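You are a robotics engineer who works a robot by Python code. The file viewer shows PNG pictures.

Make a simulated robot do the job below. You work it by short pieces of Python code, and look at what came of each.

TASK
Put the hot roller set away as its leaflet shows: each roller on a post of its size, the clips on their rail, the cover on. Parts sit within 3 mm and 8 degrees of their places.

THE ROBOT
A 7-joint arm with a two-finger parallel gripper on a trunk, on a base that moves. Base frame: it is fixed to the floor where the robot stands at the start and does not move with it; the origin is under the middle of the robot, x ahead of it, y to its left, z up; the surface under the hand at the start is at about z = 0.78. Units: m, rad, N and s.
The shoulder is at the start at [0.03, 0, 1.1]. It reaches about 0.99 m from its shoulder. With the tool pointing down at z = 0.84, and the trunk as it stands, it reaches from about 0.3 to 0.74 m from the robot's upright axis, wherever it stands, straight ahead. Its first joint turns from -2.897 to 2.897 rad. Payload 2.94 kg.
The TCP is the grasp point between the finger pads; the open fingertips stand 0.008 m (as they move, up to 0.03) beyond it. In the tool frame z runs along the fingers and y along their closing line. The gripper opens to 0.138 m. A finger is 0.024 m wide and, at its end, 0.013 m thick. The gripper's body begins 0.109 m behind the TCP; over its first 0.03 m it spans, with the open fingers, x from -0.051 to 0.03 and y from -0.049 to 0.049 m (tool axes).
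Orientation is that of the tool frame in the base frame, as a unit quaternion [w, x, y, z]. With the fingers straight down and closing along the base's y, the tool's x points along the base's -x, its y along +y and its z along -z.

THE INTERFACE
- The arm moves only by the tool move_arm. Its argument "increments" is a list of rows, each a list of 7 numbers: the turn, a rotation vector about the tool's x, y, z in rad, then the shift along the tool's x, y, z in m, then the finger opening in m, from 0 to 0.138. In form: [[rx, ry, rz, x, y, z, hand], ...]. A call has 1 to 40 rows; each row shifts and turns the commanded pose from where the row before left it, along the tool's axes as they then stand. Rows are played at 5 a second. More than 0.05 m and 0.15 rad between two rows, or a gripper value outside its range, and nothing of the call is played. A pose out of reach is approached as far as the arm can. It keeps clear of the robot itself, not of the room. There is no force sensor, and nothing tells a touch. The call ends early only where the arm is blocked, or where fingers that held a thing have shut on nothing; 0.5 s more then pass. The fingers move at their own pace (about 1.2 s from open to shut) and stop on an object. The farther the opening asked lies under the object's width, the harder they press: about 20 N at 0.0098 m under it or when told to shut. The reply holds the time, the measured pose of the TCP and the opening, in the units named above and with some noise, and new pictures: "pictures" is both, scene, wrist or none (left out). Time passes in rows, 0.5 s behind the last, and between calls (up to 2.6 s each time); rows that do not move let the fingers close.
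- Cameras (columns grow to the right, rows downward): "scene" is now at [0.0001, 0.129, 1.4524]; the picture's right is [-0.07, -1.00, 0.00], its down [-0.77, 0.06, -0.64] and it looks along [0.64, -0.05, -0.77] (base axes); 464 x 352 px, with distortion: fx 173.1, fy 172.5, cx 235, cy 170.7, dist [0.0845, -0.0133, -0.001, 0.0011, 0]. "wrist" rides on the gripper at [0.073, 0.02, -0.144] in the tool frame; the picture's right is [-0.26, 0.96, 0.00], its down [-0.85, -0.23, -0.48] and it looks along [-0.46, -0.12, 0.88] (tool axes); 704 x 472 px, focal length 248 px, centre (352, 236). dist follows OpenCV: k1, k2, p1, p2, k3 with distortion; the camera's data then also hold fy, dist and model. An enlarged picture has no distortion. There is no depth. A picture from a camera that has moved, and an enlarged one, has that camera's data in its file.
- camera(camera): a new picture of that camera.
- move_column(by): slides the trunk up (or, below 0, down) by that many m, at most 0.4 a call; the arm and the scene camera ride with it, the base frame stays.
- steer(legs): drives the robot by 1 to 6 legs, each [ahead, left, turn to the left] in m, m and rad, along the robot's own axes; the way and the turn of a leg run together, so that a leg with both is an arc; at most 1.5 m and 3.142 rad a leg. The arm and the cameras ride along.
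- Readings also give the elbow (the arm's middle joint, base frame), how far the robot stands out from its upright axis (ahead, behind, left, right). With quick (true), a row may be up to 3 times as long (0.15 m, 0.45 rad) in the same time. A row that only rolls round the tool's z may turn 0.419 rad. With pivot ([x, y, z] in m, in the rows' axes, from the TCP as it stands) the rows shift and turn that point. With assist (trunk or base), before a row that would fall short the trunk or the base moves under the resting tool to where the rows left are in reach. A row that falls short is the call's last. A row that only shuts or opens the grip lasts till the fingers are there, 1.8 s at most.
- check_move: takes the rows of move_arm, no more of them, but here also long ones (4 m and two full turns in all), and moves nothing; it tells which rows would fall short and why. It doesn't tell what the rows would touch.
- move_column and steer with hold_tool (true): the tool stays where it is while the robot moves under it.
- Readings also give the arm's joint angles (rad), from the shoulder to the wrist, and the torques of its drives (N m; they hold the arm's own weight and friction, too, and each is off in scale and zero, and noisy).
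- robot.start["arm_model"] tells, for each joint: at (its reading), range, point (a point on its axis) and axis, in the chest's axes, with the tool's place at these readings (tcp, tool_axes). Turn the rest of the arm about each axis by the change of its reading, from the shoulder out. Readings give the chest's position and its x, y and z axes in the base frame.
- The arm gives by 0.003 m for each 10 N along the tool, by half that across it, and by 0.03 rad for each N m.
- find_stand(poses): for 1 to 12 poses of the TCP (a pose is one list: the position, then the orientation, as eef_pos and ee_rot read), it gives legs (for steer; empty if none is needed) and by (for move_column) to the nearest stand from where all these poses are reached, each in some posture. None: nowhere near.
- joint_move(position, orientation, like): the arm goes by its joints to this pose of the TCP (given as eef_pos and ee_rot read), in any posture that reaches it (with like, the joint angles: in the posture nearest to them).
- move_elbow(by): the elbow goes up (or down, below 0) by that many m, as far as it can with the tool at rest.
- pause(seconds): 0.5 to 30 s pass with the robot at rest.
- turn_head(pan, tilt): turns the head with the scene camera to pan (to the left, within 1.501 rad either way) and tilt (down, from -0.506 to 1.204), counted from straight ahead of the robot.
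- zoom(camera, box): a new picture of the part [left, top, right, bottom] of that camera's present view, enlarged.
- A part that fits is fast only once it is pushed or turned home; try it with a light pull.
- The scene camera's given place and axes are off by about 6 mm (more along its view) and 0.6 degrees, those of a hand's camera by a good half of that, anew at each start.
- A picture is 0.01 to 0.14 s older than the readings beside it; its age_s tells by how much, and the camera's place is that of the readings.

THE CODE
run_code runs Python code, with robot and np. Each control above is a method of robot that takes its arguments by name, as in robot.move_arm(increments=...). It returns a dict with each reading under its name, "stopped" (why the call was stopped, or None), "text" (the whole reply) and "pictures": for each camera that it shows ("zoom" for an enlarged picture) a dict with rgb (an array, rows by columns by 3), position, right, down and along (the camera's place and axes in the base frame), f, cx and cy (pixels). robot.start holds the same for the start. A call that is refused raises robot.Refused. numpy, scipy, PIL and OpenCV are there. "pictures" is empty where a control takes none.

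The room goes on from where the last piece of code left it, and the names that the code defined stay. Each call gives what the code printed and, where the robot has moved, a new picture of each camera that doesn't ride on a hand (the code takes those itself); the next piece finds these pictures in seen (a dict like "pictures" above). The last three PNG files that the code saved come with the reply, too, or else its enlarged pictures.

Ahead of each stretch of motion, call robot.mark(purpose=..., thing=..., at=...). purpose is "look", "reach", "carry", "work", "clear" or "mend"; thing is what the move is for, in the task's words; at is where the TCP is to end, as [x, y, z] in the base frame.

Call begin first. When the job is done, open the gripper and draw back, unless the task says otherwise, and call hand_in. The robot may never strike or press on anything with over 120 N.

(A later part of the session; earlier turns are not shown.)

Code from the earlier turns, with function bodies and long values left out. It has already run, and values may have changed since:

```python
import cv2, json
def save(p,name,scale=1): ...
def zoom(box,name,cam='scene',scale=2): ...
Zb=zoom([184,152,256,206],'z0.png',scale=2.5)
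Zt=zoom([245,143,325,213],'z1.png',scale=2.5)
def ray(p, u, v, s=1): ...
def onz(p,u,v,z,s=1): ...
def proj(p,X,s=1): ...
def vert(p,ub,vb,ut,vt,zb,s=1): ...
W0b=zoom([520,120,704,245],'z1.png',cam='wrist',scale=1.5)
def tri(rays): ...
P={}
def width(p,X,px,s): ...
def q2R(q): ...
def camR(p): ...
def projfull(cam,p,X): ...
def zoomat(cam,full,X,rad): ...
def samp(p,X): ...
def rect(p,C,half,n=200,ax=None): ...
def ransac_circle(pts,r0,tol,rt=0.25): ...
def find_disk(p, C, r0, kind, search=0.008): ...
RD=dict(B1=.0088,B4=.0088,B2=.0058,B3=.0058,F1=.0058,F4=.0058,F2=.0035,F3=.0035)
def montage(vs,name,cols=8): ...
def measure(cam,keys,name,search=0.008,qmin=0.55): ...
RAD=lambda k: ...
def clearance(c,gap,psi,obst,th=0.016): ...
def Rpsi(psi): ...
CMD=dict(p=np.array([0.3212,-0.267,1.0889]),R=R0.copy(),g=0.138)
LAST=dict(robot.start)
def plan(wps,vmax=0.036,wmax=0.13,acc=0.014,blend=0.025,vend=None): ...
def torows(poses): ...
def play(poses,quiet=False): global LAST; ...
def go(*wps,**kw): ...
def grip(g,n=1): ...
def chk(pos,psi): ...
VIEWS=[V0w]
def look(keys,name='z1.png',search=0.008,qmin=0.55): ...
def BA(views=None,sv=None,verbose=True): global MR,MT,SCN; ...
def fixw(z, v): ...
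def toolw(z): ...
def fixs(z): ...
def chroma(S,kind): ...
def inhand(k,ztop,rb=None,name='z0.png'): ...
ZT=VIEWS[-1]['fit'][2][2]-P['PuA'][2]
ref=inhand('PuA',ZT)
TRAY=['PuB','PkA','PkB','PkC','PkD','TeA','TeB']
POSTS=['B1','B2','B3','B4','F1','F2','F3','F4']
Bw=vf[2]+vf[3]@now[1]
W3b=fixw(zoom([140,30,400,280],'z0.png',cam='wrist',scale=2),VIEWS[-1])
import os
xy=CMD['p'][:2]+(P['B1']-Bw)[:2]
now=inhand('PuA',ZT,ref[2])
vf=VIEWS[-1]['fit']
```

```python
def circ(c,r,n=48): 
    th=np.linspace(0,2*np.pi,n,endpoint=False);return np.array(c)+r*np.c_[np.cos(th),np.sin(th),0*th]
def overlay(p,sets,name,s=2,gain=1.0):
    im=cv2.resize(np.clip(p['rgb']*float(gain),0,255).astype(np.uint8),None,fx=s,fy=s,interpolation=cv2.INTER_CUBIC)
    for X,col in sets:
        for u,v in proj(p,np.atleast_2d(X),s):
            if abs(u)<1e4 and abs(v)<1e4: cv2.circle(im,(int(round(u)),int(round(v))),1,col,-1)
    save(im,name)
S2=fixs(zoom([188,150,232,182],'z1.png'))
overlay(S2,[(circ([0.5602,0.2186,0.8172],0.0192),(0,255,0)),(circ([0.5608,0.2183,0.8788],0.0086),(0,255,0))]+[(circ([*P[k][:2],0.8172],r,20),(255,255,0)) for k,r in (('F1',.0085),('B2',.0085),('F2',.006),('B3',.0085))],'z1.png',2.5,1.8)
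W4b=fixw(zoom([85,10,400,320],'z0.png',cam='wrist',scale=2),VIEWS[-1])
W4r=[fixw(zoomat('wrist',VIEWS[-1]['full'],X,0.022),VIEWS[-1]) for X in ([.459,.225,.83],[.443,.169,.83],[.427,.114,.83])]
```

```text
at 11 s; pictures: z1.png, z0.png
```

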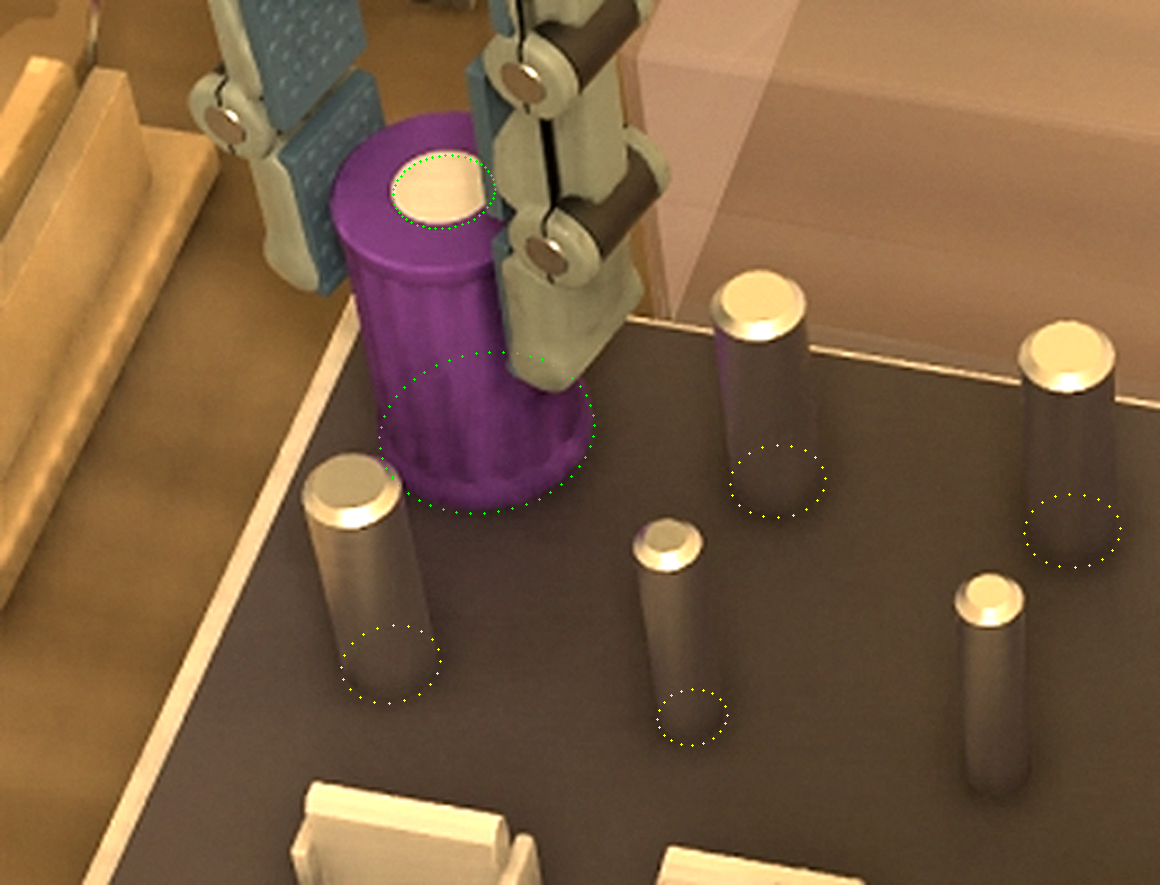

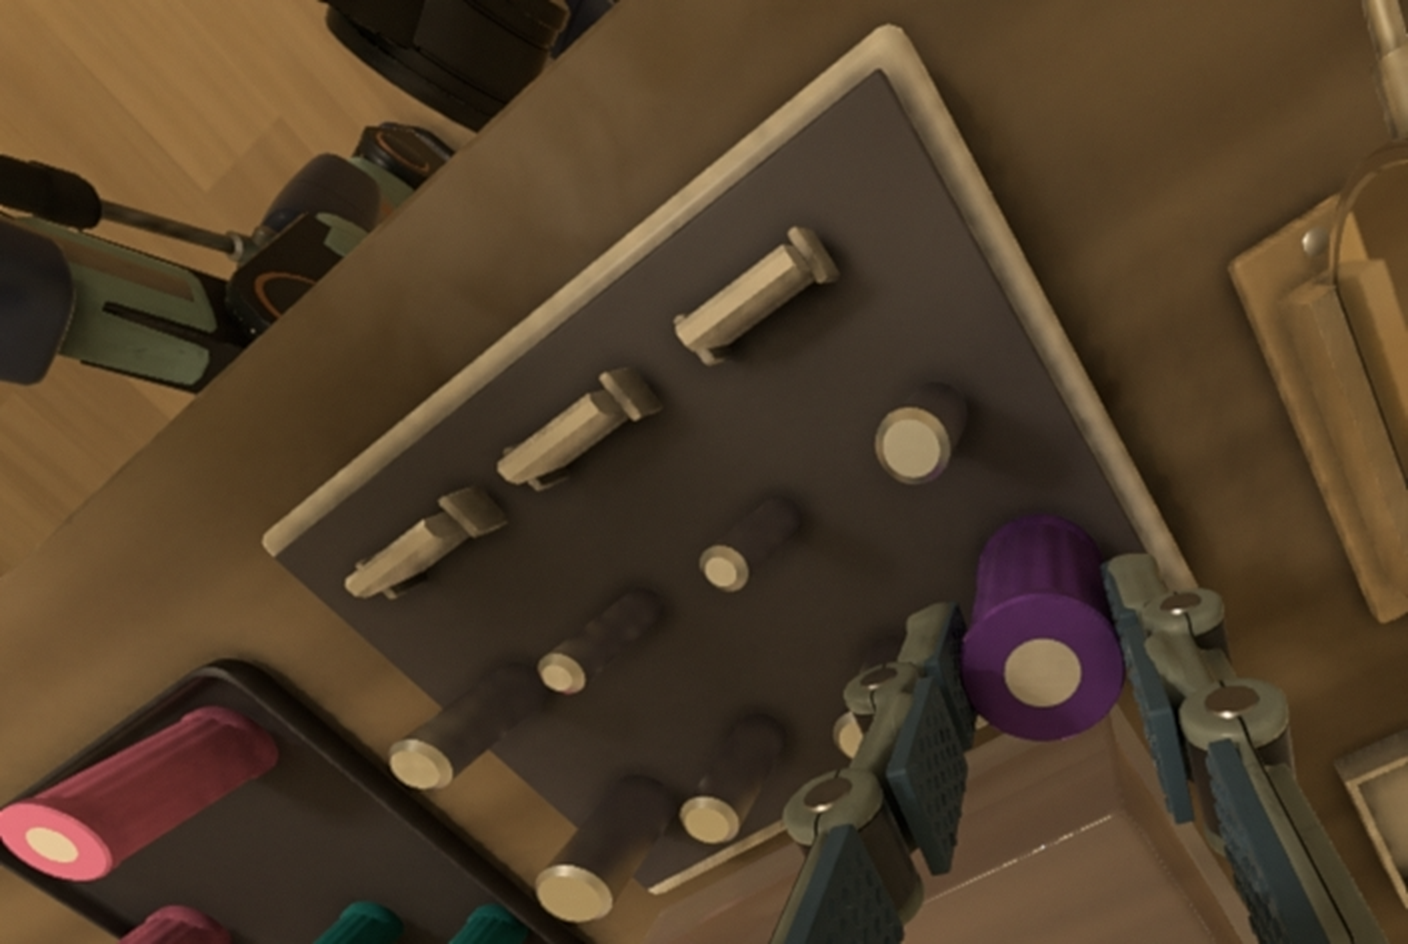

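```python
def setframe():
    global O,U,Vv,PIT
    O=np.mean([P[k] for k in POSTS],0);O[2]=0
    U=sum((2.5-int(k[1]))*P[k] for k in POSTS)/10;U[2]=0;PIT=np.linalg.norm(U);U/=PIT;Vv=np.array([U[1],-U[0],0])
    print('O',O,'ang',np.degrees(np.arctan2(U[1],U[0])),'pitch',PIT)
setframe()
def S2W(u,v,z): return O+np.multiply.outer(u,U)+np.multiply.outer(v,Vv)+np.multiply.outer(z,[0,0,1.])
def W2S(X): X=np.array(X);return np.stack([(X-O)@U,(X-O)@Vv,X[...,2]],-1)
print({k:np.round(W2S(P[k])[:2]*1000,2).tolist() for k in POSTS})
def rs(p,u,v,z,half,n=300,gain=1.6,grid=0.005):
    im=np.clip(rect(p,S2W(u,v,z),half,n,(-U,-Vv))*float(gain),0,255).astype(np.uint8);c=(n-1)/2
    for t in np.arange(-int(half/grid),int(half/grid)+1):
        for s in np.arange(-int(half/grid),int(half/grid)+1):
            cv2.circle(im,(int(round(c+t*grid*c/half)),int(round(c+s*grid*c/half))),1,(255,0,0) if t==s==0 else (0,255,0),-1)
    return im
W0bf=fixw(W0b,VIEWS[0]);W3b=fixw(W3b,VIEWS[3]);W4b=fixw(W4b,VIEWS[4])
montage([rs(p,u,v,0.817,0.015) for u,v in ((-.111,-.094),(.111,-.094),(-.111,.059)) for p in (W0bf,W3b,W4b,fixs(Zb))],'z0.png',4)
```

```text
O [0.5109 0.1483 0.    ] ang 73.47143156371881 pitch 0.05407796093278468
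{'B1': [81.17, 27.1], 'B2': [27.01, 27.03], 'B3': [-27.05, 27.04], 'B4': [-81.1, 27.07], 'F1': [81.11, -27.06], 'F2': [27.0, -27.08], 'F3': [-27.03, -27.05], 'F4': [-81.11, -27.04]}
at 11 s; pictures: z0.png
```

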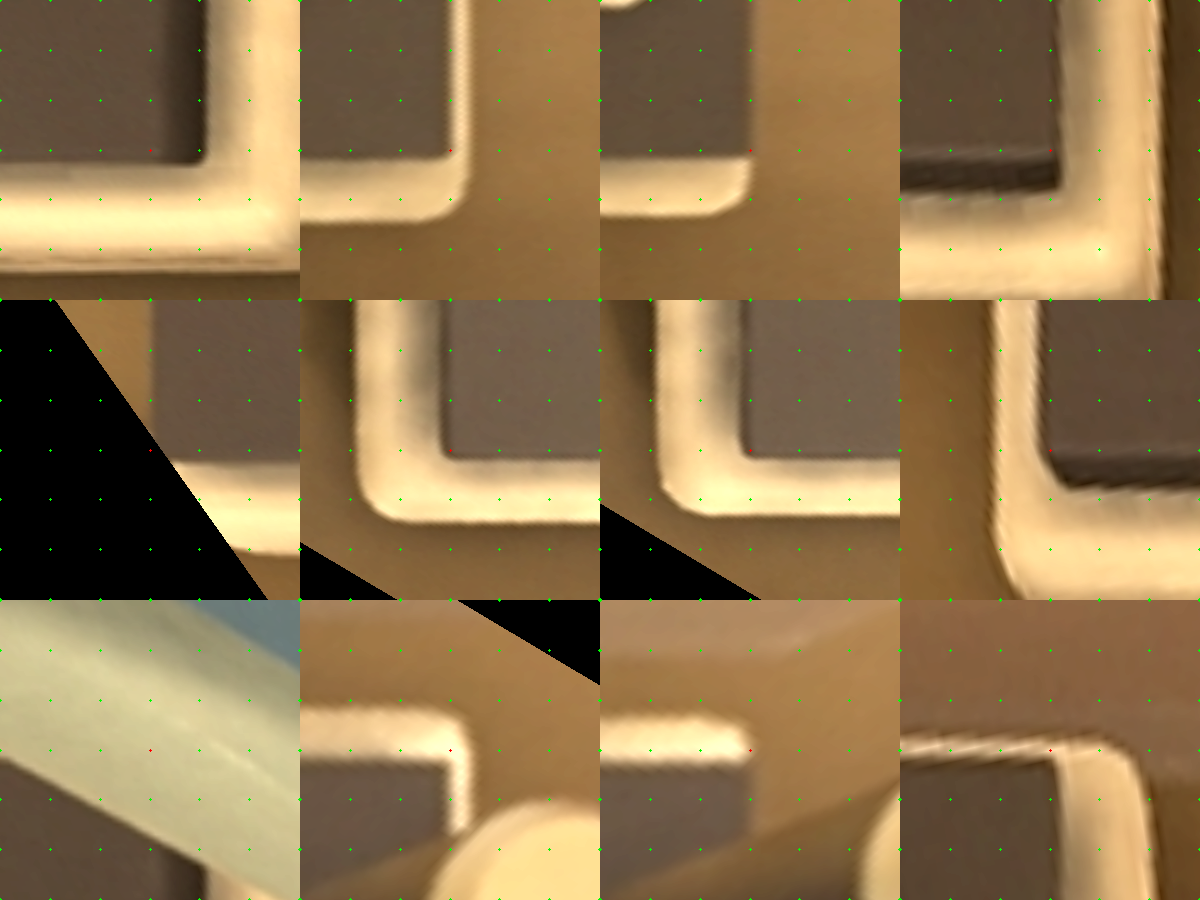

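```python
z=fixw(zoomat('wrist',VIEWS[-1]['full'],P['PkA']-[0,0,.03],0.035),VIEWS[-1])
overlay(z,[(circ(P['PkA'],0.0157),(0,255,0)),(circ(P['PkA']-[0,0,0.060],0.0157),(0,255,0)),(circ(P['PkA']-[0,0,0.062],0.0157),(0,255,255))],'z0.png',2)
```

```text
at 11 s; pictures: z0.png
```

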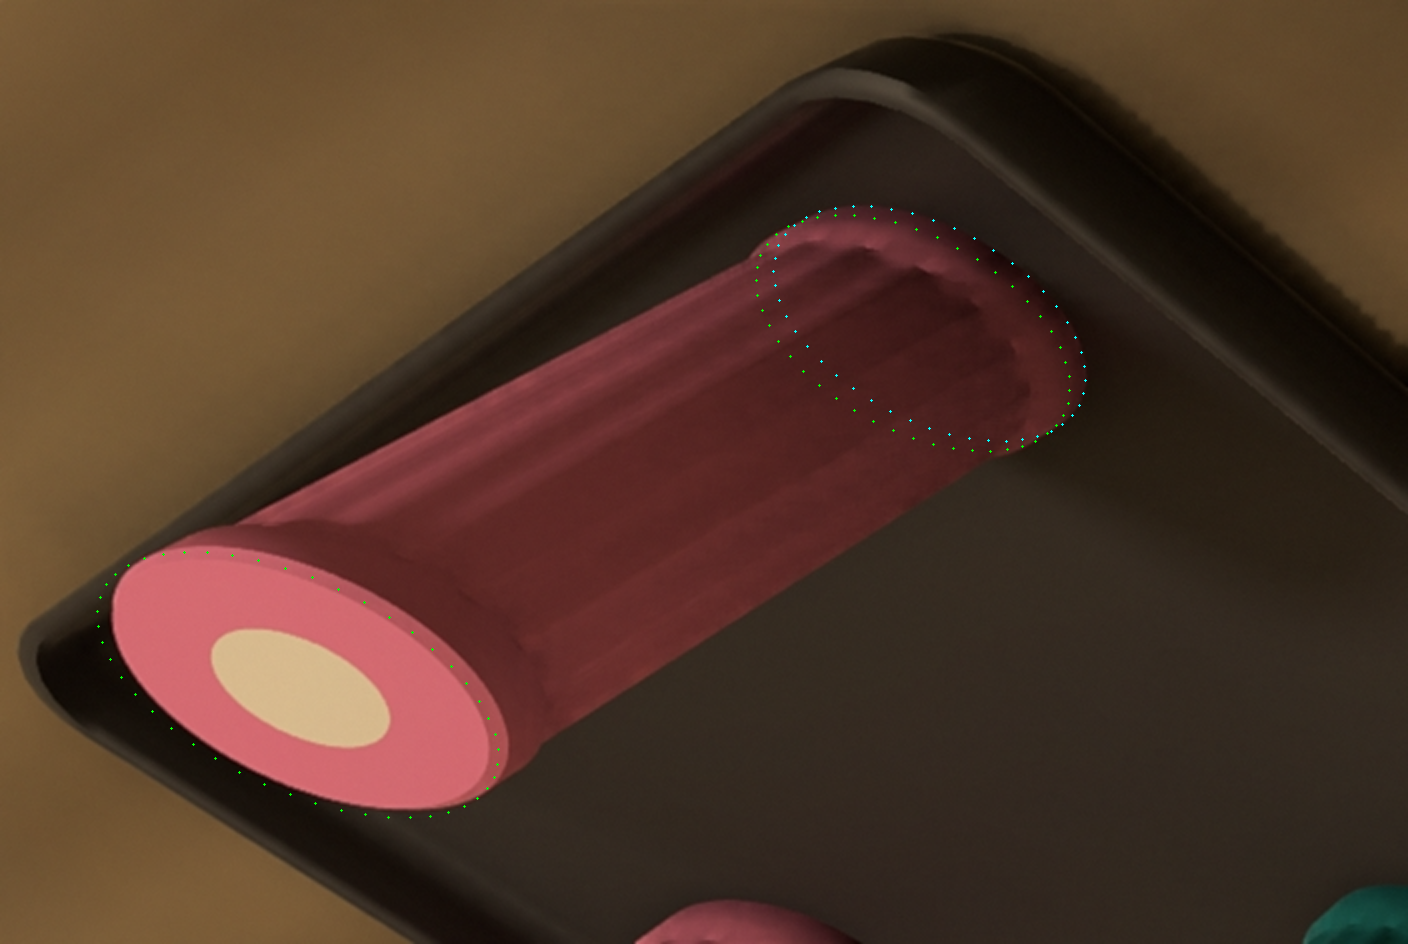

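```python
HR=0.0615
SEATED=[]
def seat_note(k,post):
    s='s'+post;P[s]=np.r_[P[post][:2],0.8788];RD[s]=RD[k];SEATED.append(s)
    if post in FREE: FREE.remove(post)
FREE=list(POSTS)
RD.update({k:{'Pu':.00865,'Pk':.00703,'Te':.0055}[k[:2]] for k in P if k[0] in 'PT'})
def release(gopen,zup=0.925):
    p=CMD['p'].copy()
    robot.mark(purpose='clear',thing=THING,at=[float(p[0]),float(p[1]),zup])
    return grip(gopen)
def pick(k,psi,name,zup=0.935):
    global THING,ZT
    THING=name;p=CMD['p'].copy();t=P[k];g=2*RAD(k)+0.016
    robot.mark(purpose='reach',thing=name,at=[float(t[0]),float(t[1]),0.851])
    go(([p[0],p[1],zup],None,None,0.025),([t[0],t[1],zup-0.01],psi,g),([t[0],t[1],0.851],None,None,0.022),blend=0.025)
    r=grip(2*RAD(k)-0.0115);ZT=r['eef_pos'][2]-t[2];TRAY.remove(k)
    return r
THING='large purple roller'
release(0.048);seat_note('PuA','B1')
pick('PuB',-55,'large purple roller')
ref=inhand('PuB',ZT);save(robot.camera(camera='wrist')['pictures']['wrist'],'w.png',1.5)
```

```text
t 11.7 pos [0.5602, 0.2194, 0.8838] err mm [0.3 0.4 1.3] rot err [-0.001  0.002 -0.003] gap 0.0482 stopped None tq [-0.24, -15.19, 1.2, -7.01, 0.05, -0.03, -0.02]
t 15.7 pos [0.54, -0.1859, 0.852] err mm [-0.6  1.9  1. ] rot err [0.    0.    0.001] gap 0.0541 stopped None tq [-0.17, -14.06, -0.4, -7.02, 0.0, 0.05, -0.04]
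t 16.5 pos [0.5401, -0.1861, 0.8521] err mm [-0.5  1.7  1.1] rot err [0.    0.    0.001] gap 0.0378 stopped None tq [-0.54, -14.32, -0.29, -6.5, 0.0, 0.06, 0.0]
in hand: top [-1.52  0.11  8.61] dot r 8.7 q 0.9444444444444444 bottom [-1.27  0.23 70.11] rb 19.3
at 17 s; pictures: scene, z0.png, w.png
```

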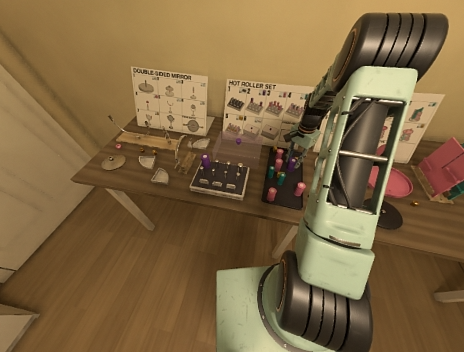

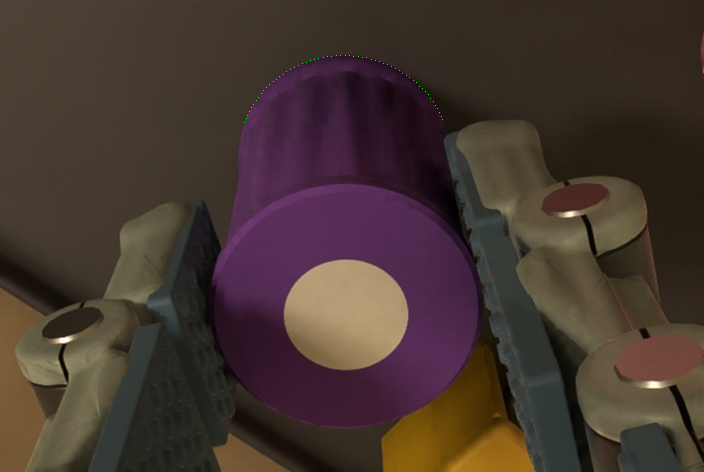

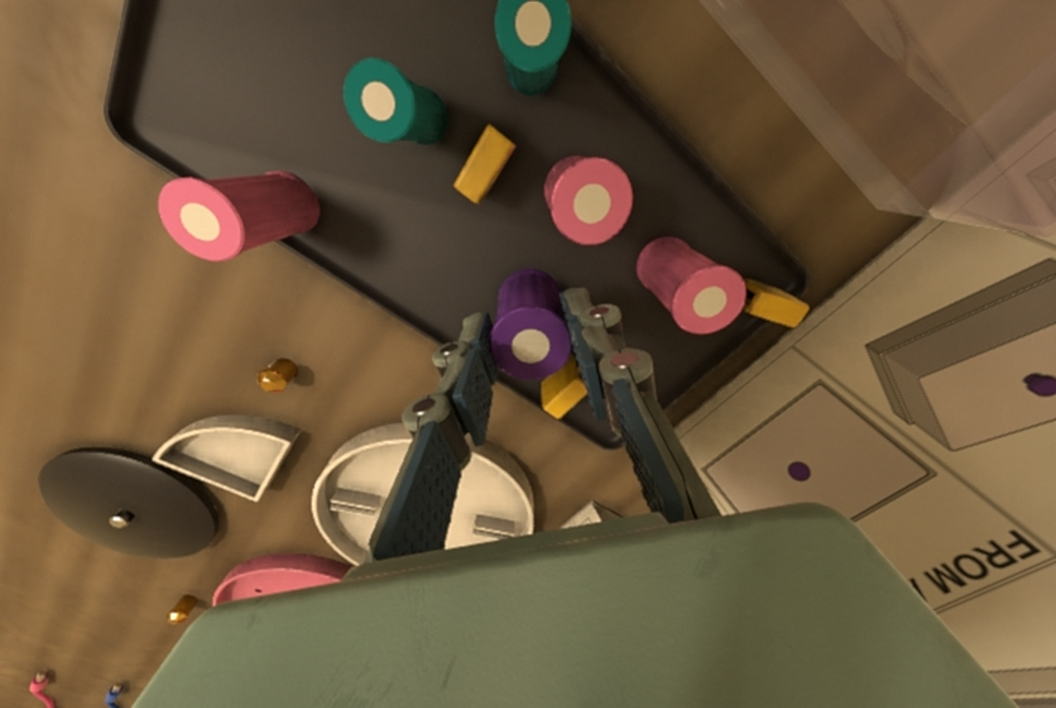

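```python
CL=dict(C1=np.array([0.499,-0.128,0.808]),C2=np.array([0.585,-0.228,0.808]),C3=np.array([0.665,-0.135,0.808]))
CLV={k:[] for k in CL}
def clipshots():
    for k in CL:
        z=zoomat('wrist',VIEWS[-1]['full'],CL[k]-[0,0,.01],0.028)
        if z is not None: CLV[k].append((z,len(VIEWS)-1))
def brief():
    v=VIEWS[-1];cp,cR,p,R,d=v['fit'];es={}
    for k,o in v['obs'].items():
        q=(P[k]-cp)@cR;es[k]=round(float(np.linalg.norm(q[:2]/q[2]-o)*q[2]*1000),2)
    print('fit',p,'dev',np.round(d*1000,1),es,'mount',MT)
def atgrasp(k):
    global ZT,ref
    look(TRAY,search=0.004,qmin=0.6);clipshots();BA(verbose=False);brief()
    ZT=VIEWS[-1]['fit'][2][2]-P[k][2];ref=inhand(k,ZT)
def hover(k,post,psi,zc=0.957):
    global now,corr
    p=CMD['p'].copy();t=P[post]-Rpsi(psi)@np.r_[ref[1][:2],0];zh=P[post][2]+ZT+HR+0.012
    robot.mark(purpose='carry',thing=THING,at=[float(t[0]),float(t[1]),float(0.8788+ZT)])
    go(([p[0],p[1],zc],None,None,0.03),([t[0],t[1],zc+0.008],psi,None),([t[0],t[1],zh],None,None,0.015),blend=0.03)
    look([q for q in FREE if q!=post]+SEATED+TRAY,search=0.004,qmin=0.6);BA(verbose=False);brief()
    now=inhand(k,ZT,ref[2]);vf=VIEWS[-1]['fit'];Bw=vf[2]+vf[3]@now[1];Tw=vf[2]+vf[3]@now[0];corr=P[post]-Bw
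    print('corr mm',np.round(corr*1000,2),'tilt mm',np.round((Tw-Bw)[:2]*1000,2))
def insert(k,post):
    global now
    xy=CMD['p'][:2]+corr[:2];z0=CMD['p'][2];zs=P[post][2]+0.0136+ZT
    go(([*xy,z0-0.007],None,None,0.007),([*xy,z0-0.022],None,None,0.007),([*xy,zs-0.0035],None,None,0.013),blend=0.002)
    look([q for q in FREE if q!=post]+SEATED+TRAY,search=0.004,qmin=0.6);VIEWS[-1]['cmd']['p']=CMD['p']+[0,0,0.0035];BA(verbose=False);brief()
    now=inhand(k,ZT,ref[2]);vf=VIEWS[-1]['fit'];print('top-post mm',np.round((vf[2]+vf[3]@now[0]-P[post])*1000,2))
atgrasp('PuB');hover('PuB','B4',-50,zc=0.952)
```

```text
fit [ 0.5397 -0.1875  0.8508] dev [-1.   0.3 -0.2  0.  -0.4  1.3] {'PkB': 0.02, 'PkC': 0.01, 'PkD': 0.02, 'TeA': 0.0, 'TeB': 0.02} mount [ 0.0755  0.0194 -0.1459]
in hand: top [-1.3   0.02  6.98] dot r 8.61 q 0.9444444444444444 bottom [-1.26  0.12 68.48] rb 19.13
t 17.8 pos [0.5379, -0.16, 0.9494] err mm [  24.6 -223.4    3.4] rot err [-0.003 -0.001 -0.085] gap 0.0281 stopped stopped in row 5: the held thing left the tool; the commanded pose is now the measured one tq [-0.42, -13.46, -1.16, -8.03, -0.11, 0.07, 0.03]
Traceback (most recent call last):
  File "code22", line 31, in <module>
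    atgrasp('PuB');hover('PuB','B4',-50,zc=0.952)
                   ~~~~~^^^^^^^^^^^^^^^^^^^^^^^^^
  File "code22", line 21, in hover
    go(([p[0],p[1],zc],None,None,0.03),([t[0],t[1],zc+0.008],psi,None),([t[0],t[1],zh],None,None,0.015),blend=0.03)
    ~~^^^^^^^^^^^^^^^^^^^^^^^^^^^^^^^^^^^^^^^^^^^^^^^^^^^^^^^^^^^^^^^^^^^^^^^^^^^^^^^^^^^^^^^^^^^^^^^^^^^^^^^^^^^^^
  File "code9", line 58, in go
    def go(*wps,**kw): return play(plan(list(wps),**kw))
                              ~~~~^^^^^^^^^^^^^^^^^^^^^^
  File "code9", line 56, in play
    if r['stopped']: raise RuntimeError(r['text'])
                     ^^^^^^^^^^^^^^^^^^^^^^^^^^^^^
RuntimeError: time_s: 17.8
eef_pos: [0.5379, -0.16, 0.9494]
ee_rot: [0.001, 0.461, 0.888, -0.001]
finger_gap: 0.0281
joint angles: [0.3, 0.562, -0.005, 1.593, 0.002, 0.983, 0.651]
joint torques: [-0.42, -13.46, -1.16, -8.03, -0.11, 0.07, 0.03]
elbow: [0.2407, -0.0653, 1.3867]
joints allow a turn about the tool's z of: [3.142, -4.363]
trunk travel left (down, up): [-0.32, 0.133]
robot x, y, heading: [-0.0032, -0.001, -0.001]
stands out: [0.593, 0.283, 0.283, 0.283]
chest position: [0.0002, 0.0006, 1.0997]
chest axes: [[1.0, 0.0001, 0.0], [-0.0001, 1.0, -0.0005], [0.0, 0.0005, 1.0]]
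head pan, tilt: [-0.075, 0.88]
stopped in row 5: the held thing left the tool; the commanded pose is now the measured one
at 18 s; pictures: scene, z1.png, w.png, z0.png
```

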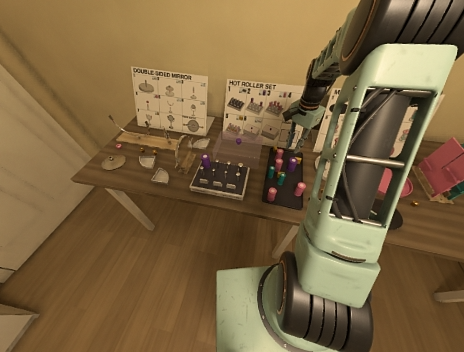

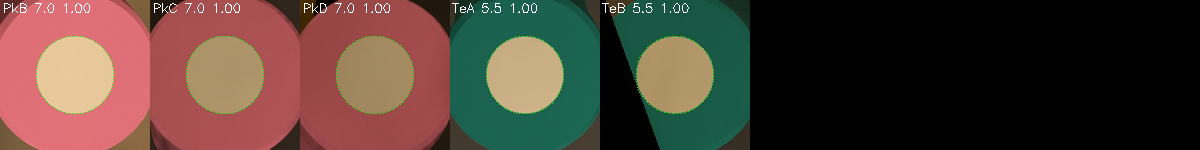

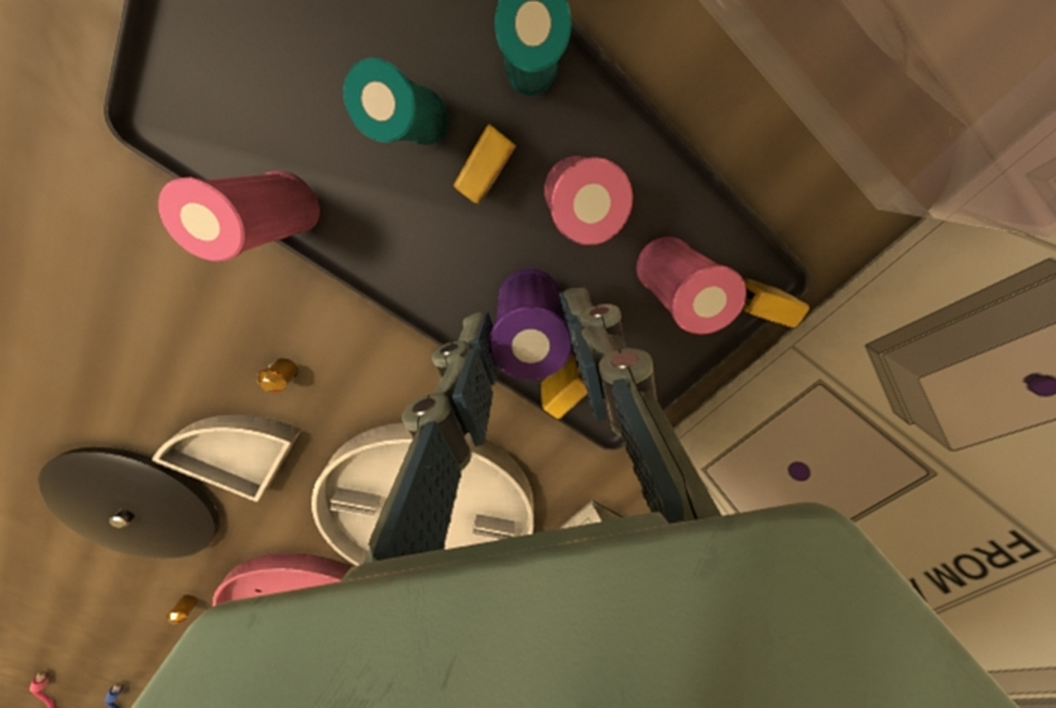

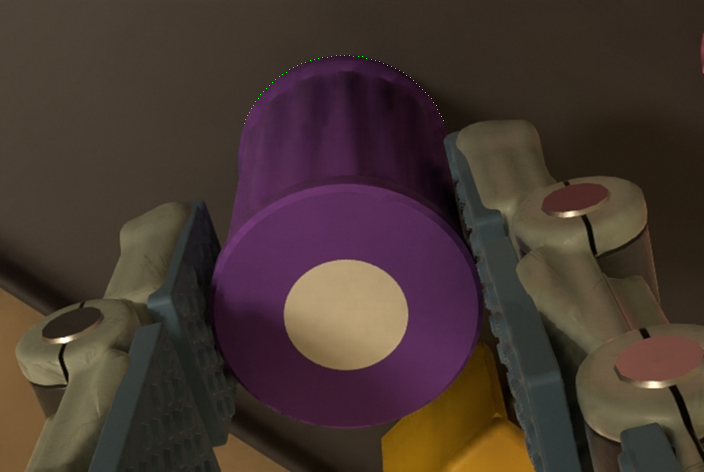

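```python
CMD.update(p=np.array(LAST['eef_pos']),R=q2R(LAST['ee_rot']))
P['PuC']=P['PuB'].copy();RD['PuC']=RD['PuB'];TRAY.insert(0,'PuC')
look(TRAY+FREE,search=0.012,qmin=0.6,name='m.png');clipshots();BA(verbose=False);brief();print(P['PuC'],P['PuB'])
Wf=zoom([285,168,425,290],'z0.png',cam='wrist',scale=2)
Sf=zoom([265,120,325,180],'z1.png',scale=2.5)
```

```text
fit [ 0.5377 -0.16    0.9491] dev [-0.2 -0.  -0.3  0.   0.6  0.4] {'PuC': 0.0, 'PkB': 0.02, 'PkC': 0.04, 'PkD': 0.05, 'TeA': 0.01, 'TeB': 0.04} mount [ 0.0755  0.0193 -0.1459]
[ 0.5406 -0.1888  0.8439] [ 0.5412 -0.1881  0.8439]
at 18 s; pictures: w.png, z0.png, z1.png
```

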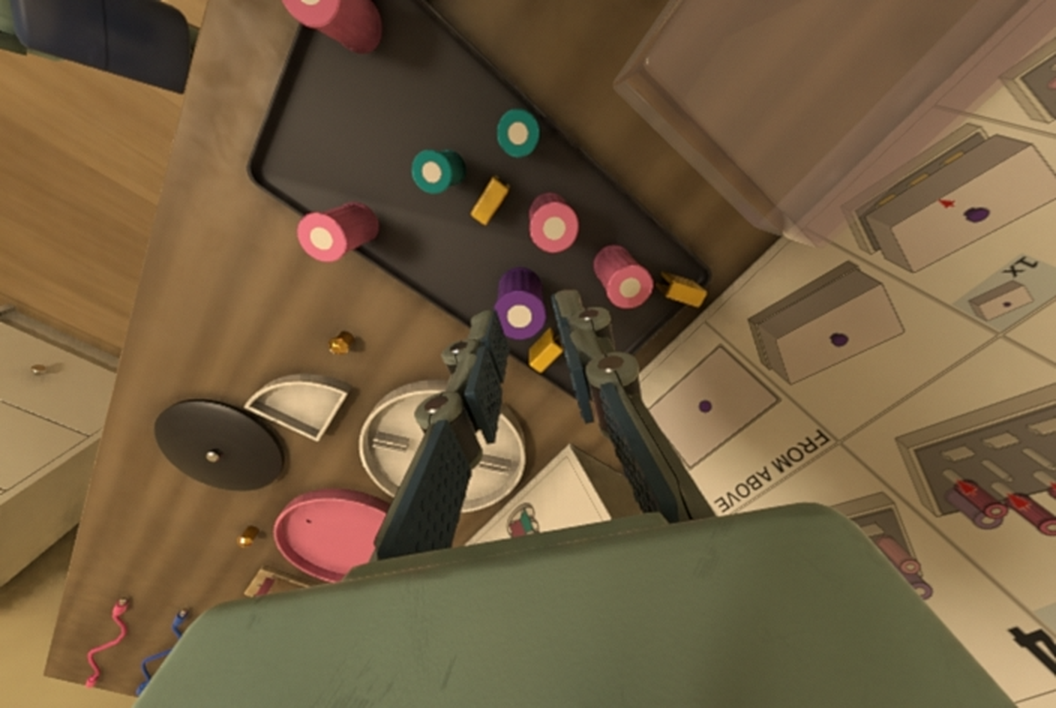

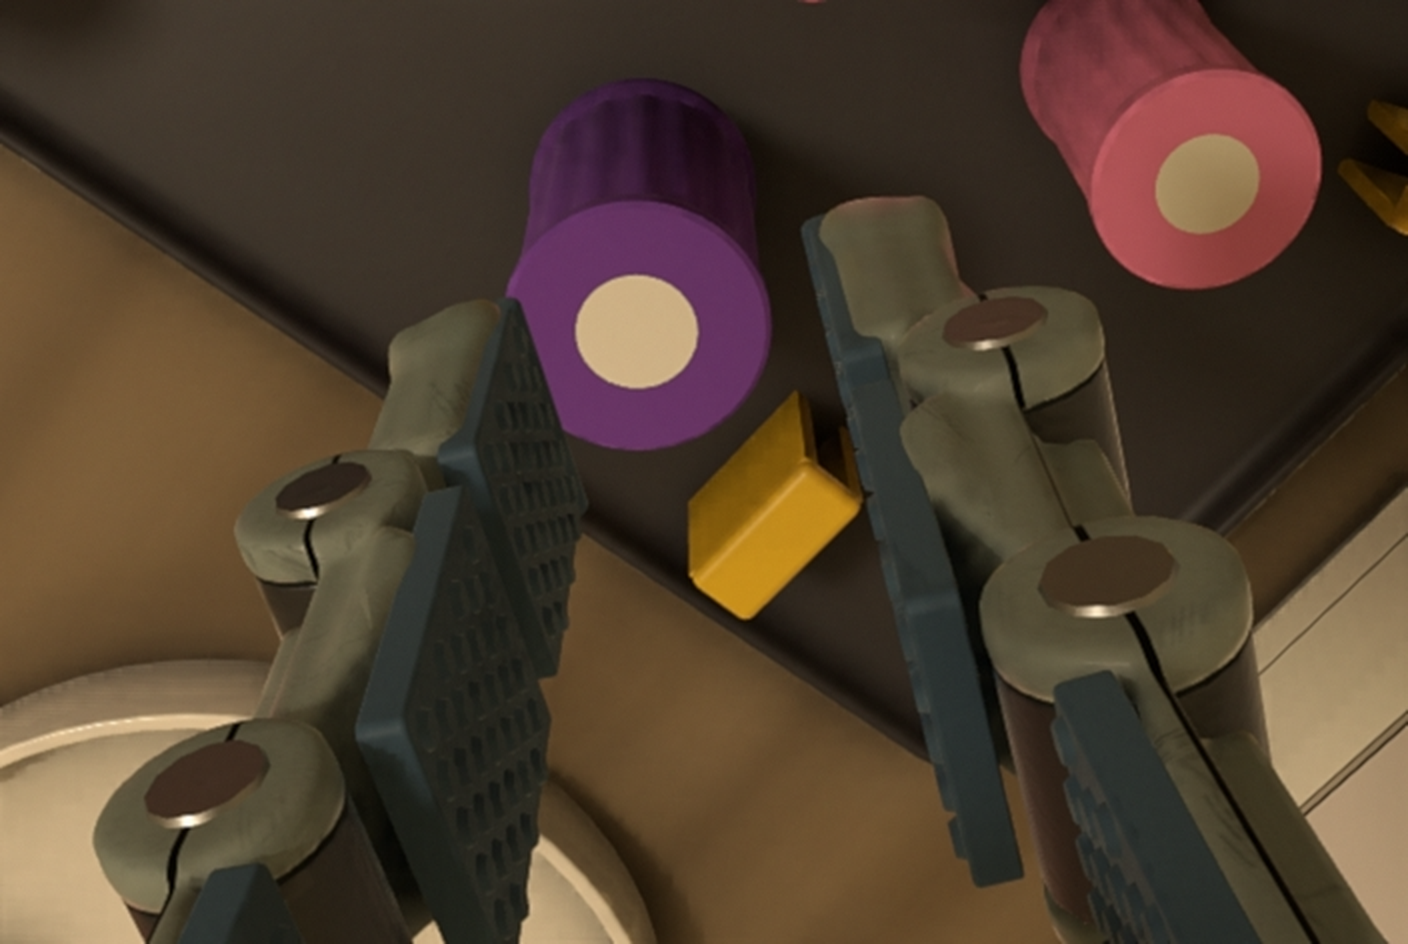

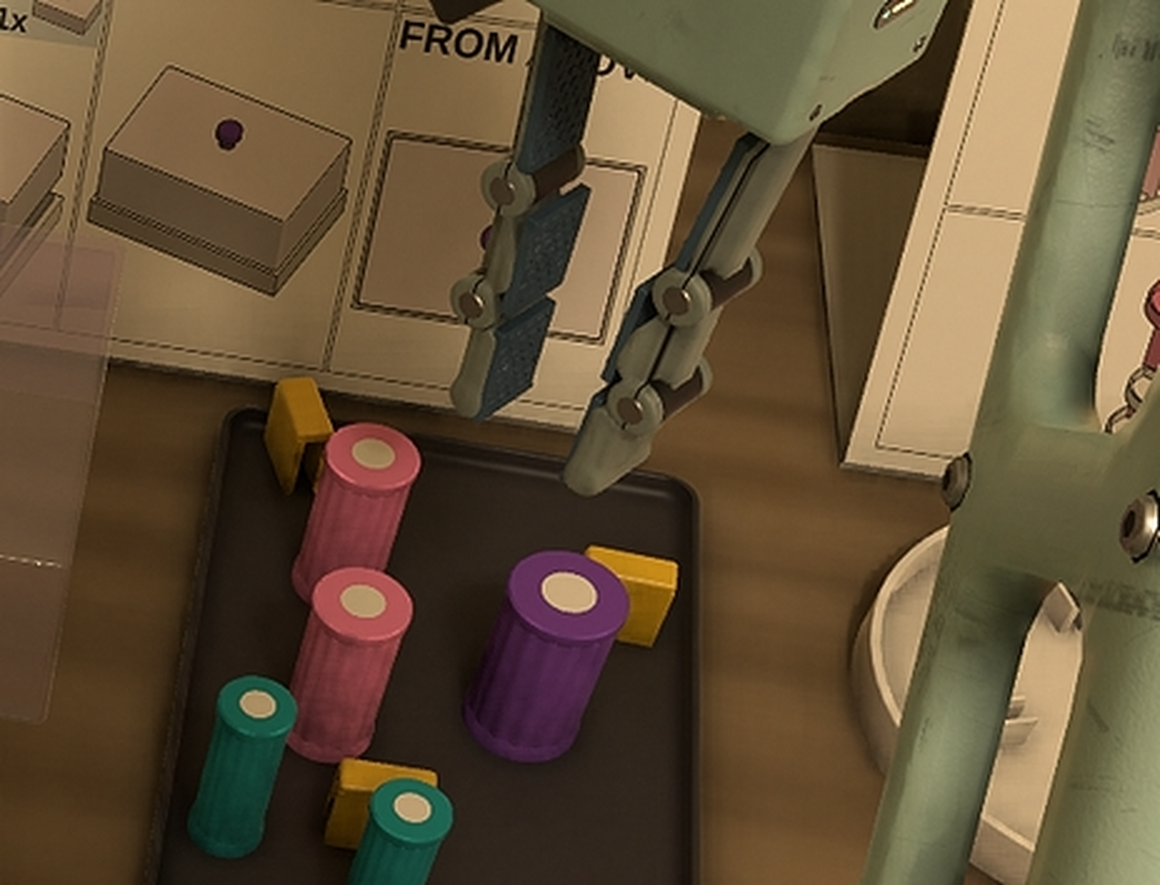

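```python
t=P['PuC']
robot.mark(purpose='mend',thing='large purple roller',at=[float(t[0]),float(t[1]),0.851])
go(([t[0],t[1],0.905],-55,0.056,0.025),([t[0],t[1],0.851],None,None,0.02),blend=0.02)
r=grip(0.026);TRAY.remove('PuC')
atgrasp('PuC')
```

```text
t 19.7 pos [0.5416, -0.1886, 0.851] err mm [1.  0.2 0. ] rot err [-0.002  0.001  0.001] gap 0.0562 stopped None tq [-0.43, -14.71, -0.44, -6.29, 0.01, -0.05, 0.03]
t 20.4 pos [0.5416, -0.1886, 0.851] err mm [1.  0.2 0. ] rot err [-0.002  0.001  0.001] gap 0.0379 stopped None tq [-0.47, -14.55, -0.4, -6.81, -0.02, 0.03, 0.0]
fit [ 0.5411 -0.1889  0.8508] dev [ 0.5 -0.1 -0.2 -1.5  0.9  1. ] {'PkB': 0.01, 'PkC': 0.01, 'PkD': 0.02, 'TeA': 0.01, 'TeB': 0.01} mount [ 0.0754  0.0194 -0.1459]
in hand: top [0.23 0.   6.81] dot r 8.63 q 1.0 bottom [ 0.24  0.03 68.31] rb 19.14
at 20 s; pictures: scene, z1.png, w.png, z0.png
```

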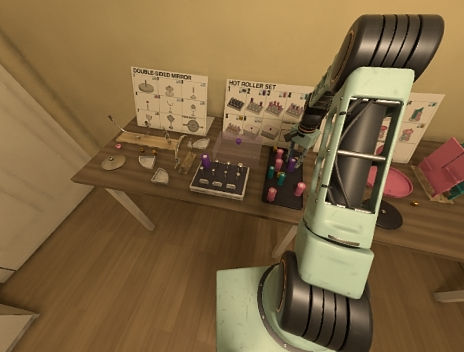

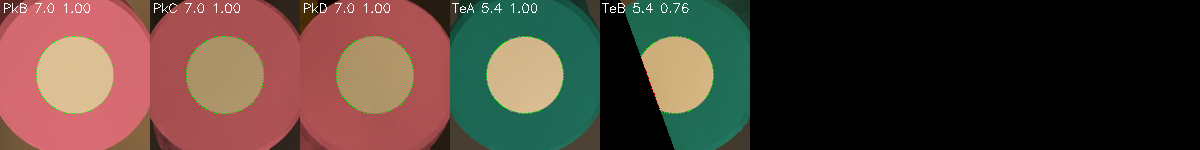

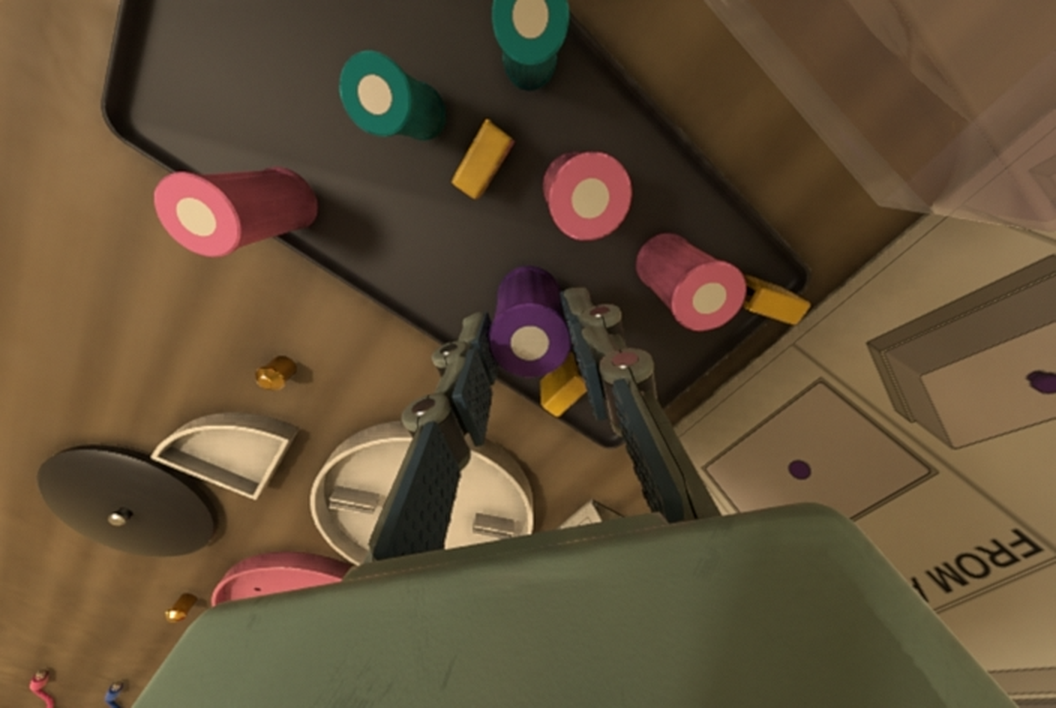

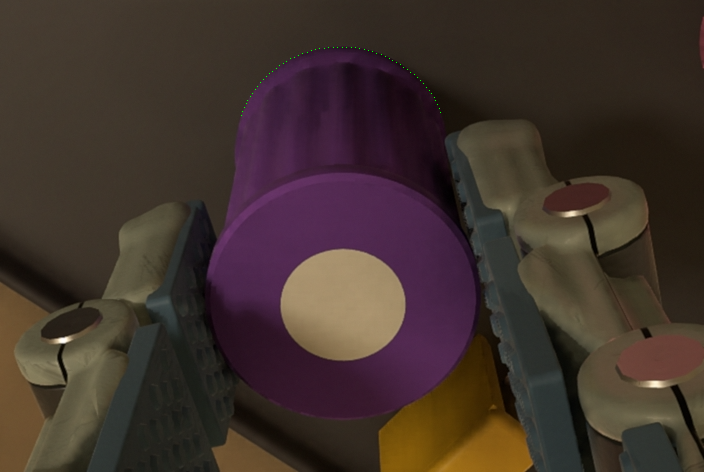

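```python
robot.mark(purpose='carry',thing=THING,at=[float(P['B4'][0]),float(P['B4'][1]),0.886])
p=CMD['p'].copy()
r=go(([p[0],p[1],0.866],None,None,0.007))
now=inhand('PuC',ZT,ref[2])
assert np.linalg.norm(now[0]-ref[0])<0.001
hover('PuC','B4',-50,zc=0.952)
```

```text
t 21.4 pos [0.5395, -0.1905, 0.8663] err mm [-1.1 -1.7  0.3] rot err [-0.002  0.001  0.001] gap 0.0379 stopped None tq [-0.52, -14.34, -0.48, -7.3, 0.0, 0.14, 0.01]
in hand: top [ 0.23 -0.    6.81] dot r 8.63 q 1.0 bottom [ 0.31  0.1  68.31] rb 19.14
t 24.5 pos [0.5141, 0.0614, 0.945] err mm [-0.3 -0.8 -1. ] rot err [ 0.004  0.    -0.001] gap 0.0379 stopped None tq [-0.52, -12.47, 0.14, -7.48, -0.02, 0.12, 0.03]
fit [0.5152 0.0618 0.9456] dev [ 0.8 -0.5 -0.4  4.9 -1.  -0.6] {'B2': 0.05, 'B3': 0.06, 'F2': 0.02, 'F3': 0.01, 'F4': 0.04, 'sB1': 0.0, 'PkA': 0.03, 'PkB': 0.03, 'PkC': 0.01, 'PkD': 0.02, 'TeA': 0.01} mount [ 0.0755  0.0194 -0.1459]
in hand: top [0.39 0.13 6.81] dot r 8.67 q 1.0 bottom [ 0.52  0.25 68.31] rb 19.14
corr mm [ -1.01   0.01 -11.66] tilt mm [-0.06 -0.48]
at 24 s; pictures: scene, z1.png, w.png, z0.png
```

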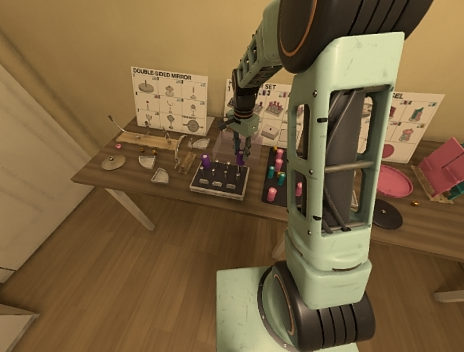

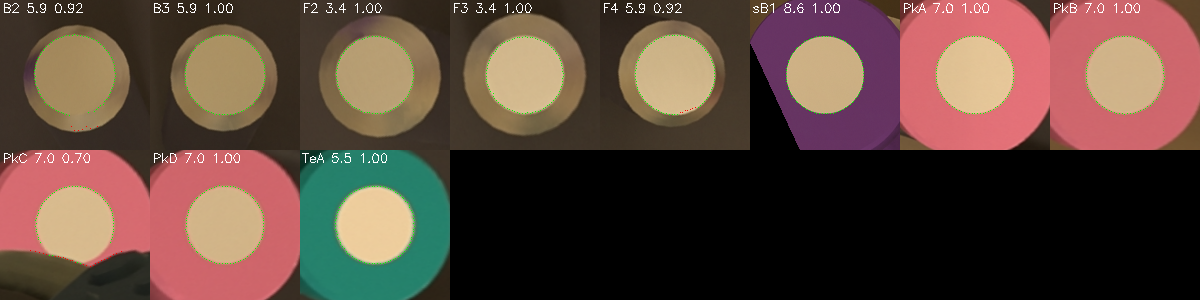

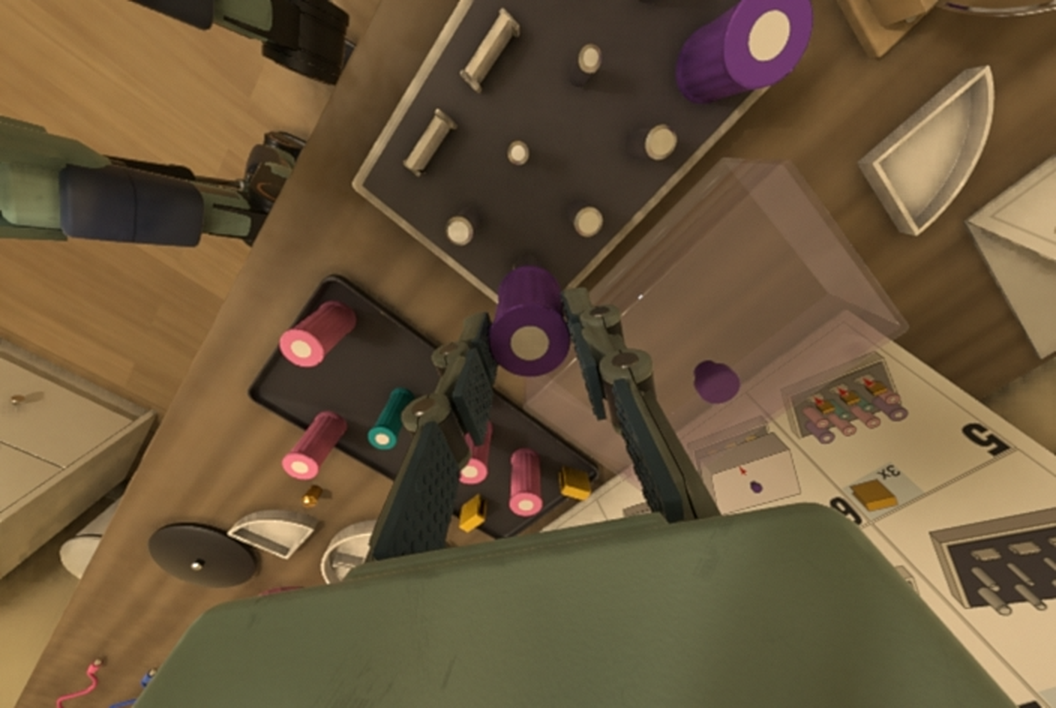

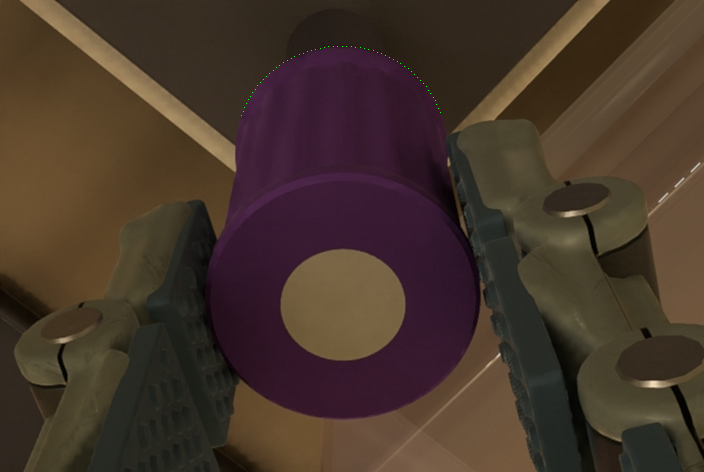

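```python
SHOTS=[]
def shots(pts,rad):
    for n,X in pts.items():
        z=zoomat('wrist',VIEWS[-1]['full'],X,rad)
        if z is not None: SHOTS.append((n,z,len(VIEWS)-1))
COV=dict(cFR=[.557,-.029,.82],cFL=[.62,.19,.82],cBL=[.77,.146,.82],cBR=[.71,-.075,.82],knob=[.665,.06,.87])
RAILS=dict(R1=[.459,.225,.83],R2=[.443,.169,.83],R3=[.427,.114,.83])
shots(COV,0.05);shots(RAILS,0.022);clipshots()
insert('PuC','B4')
```

```text
t 26.1 pos [0.514, 0.062, 0.8872] err mm [ 0.6 -0.2  4.7] rot err [ 0.005 -0.004 -0.001] gap 0.0379 stopped None tq [-0.4, -9.94, 0.39, -2.57, 0.05, 0.53, 0.04]
fit [0.5136 0.0623 0.8864] dev [ 0.2  0.1  0.3  4.4 -3.7 -0.5] {'B2': 0.01, 'B3': 0.02, 'F2': 0.02, 'F3': 0.01, 'F4': 0.02, 'PkA': 0.01, 'PkB': 0.01, 'PkC': 0.0, 'TeA': 0.0} mount [ 0.0755  0.0194 -0.1459]
in hand: top [0.32 0.2  6.81] dot r 8.69 q 1.0 bottom [ 0.3  -0.05 68.31] rb 19.14
top-post mm [-0.53  0.09 13.88]
at 26 s; pictures: scene, z1.png, w.png, z0.png
```

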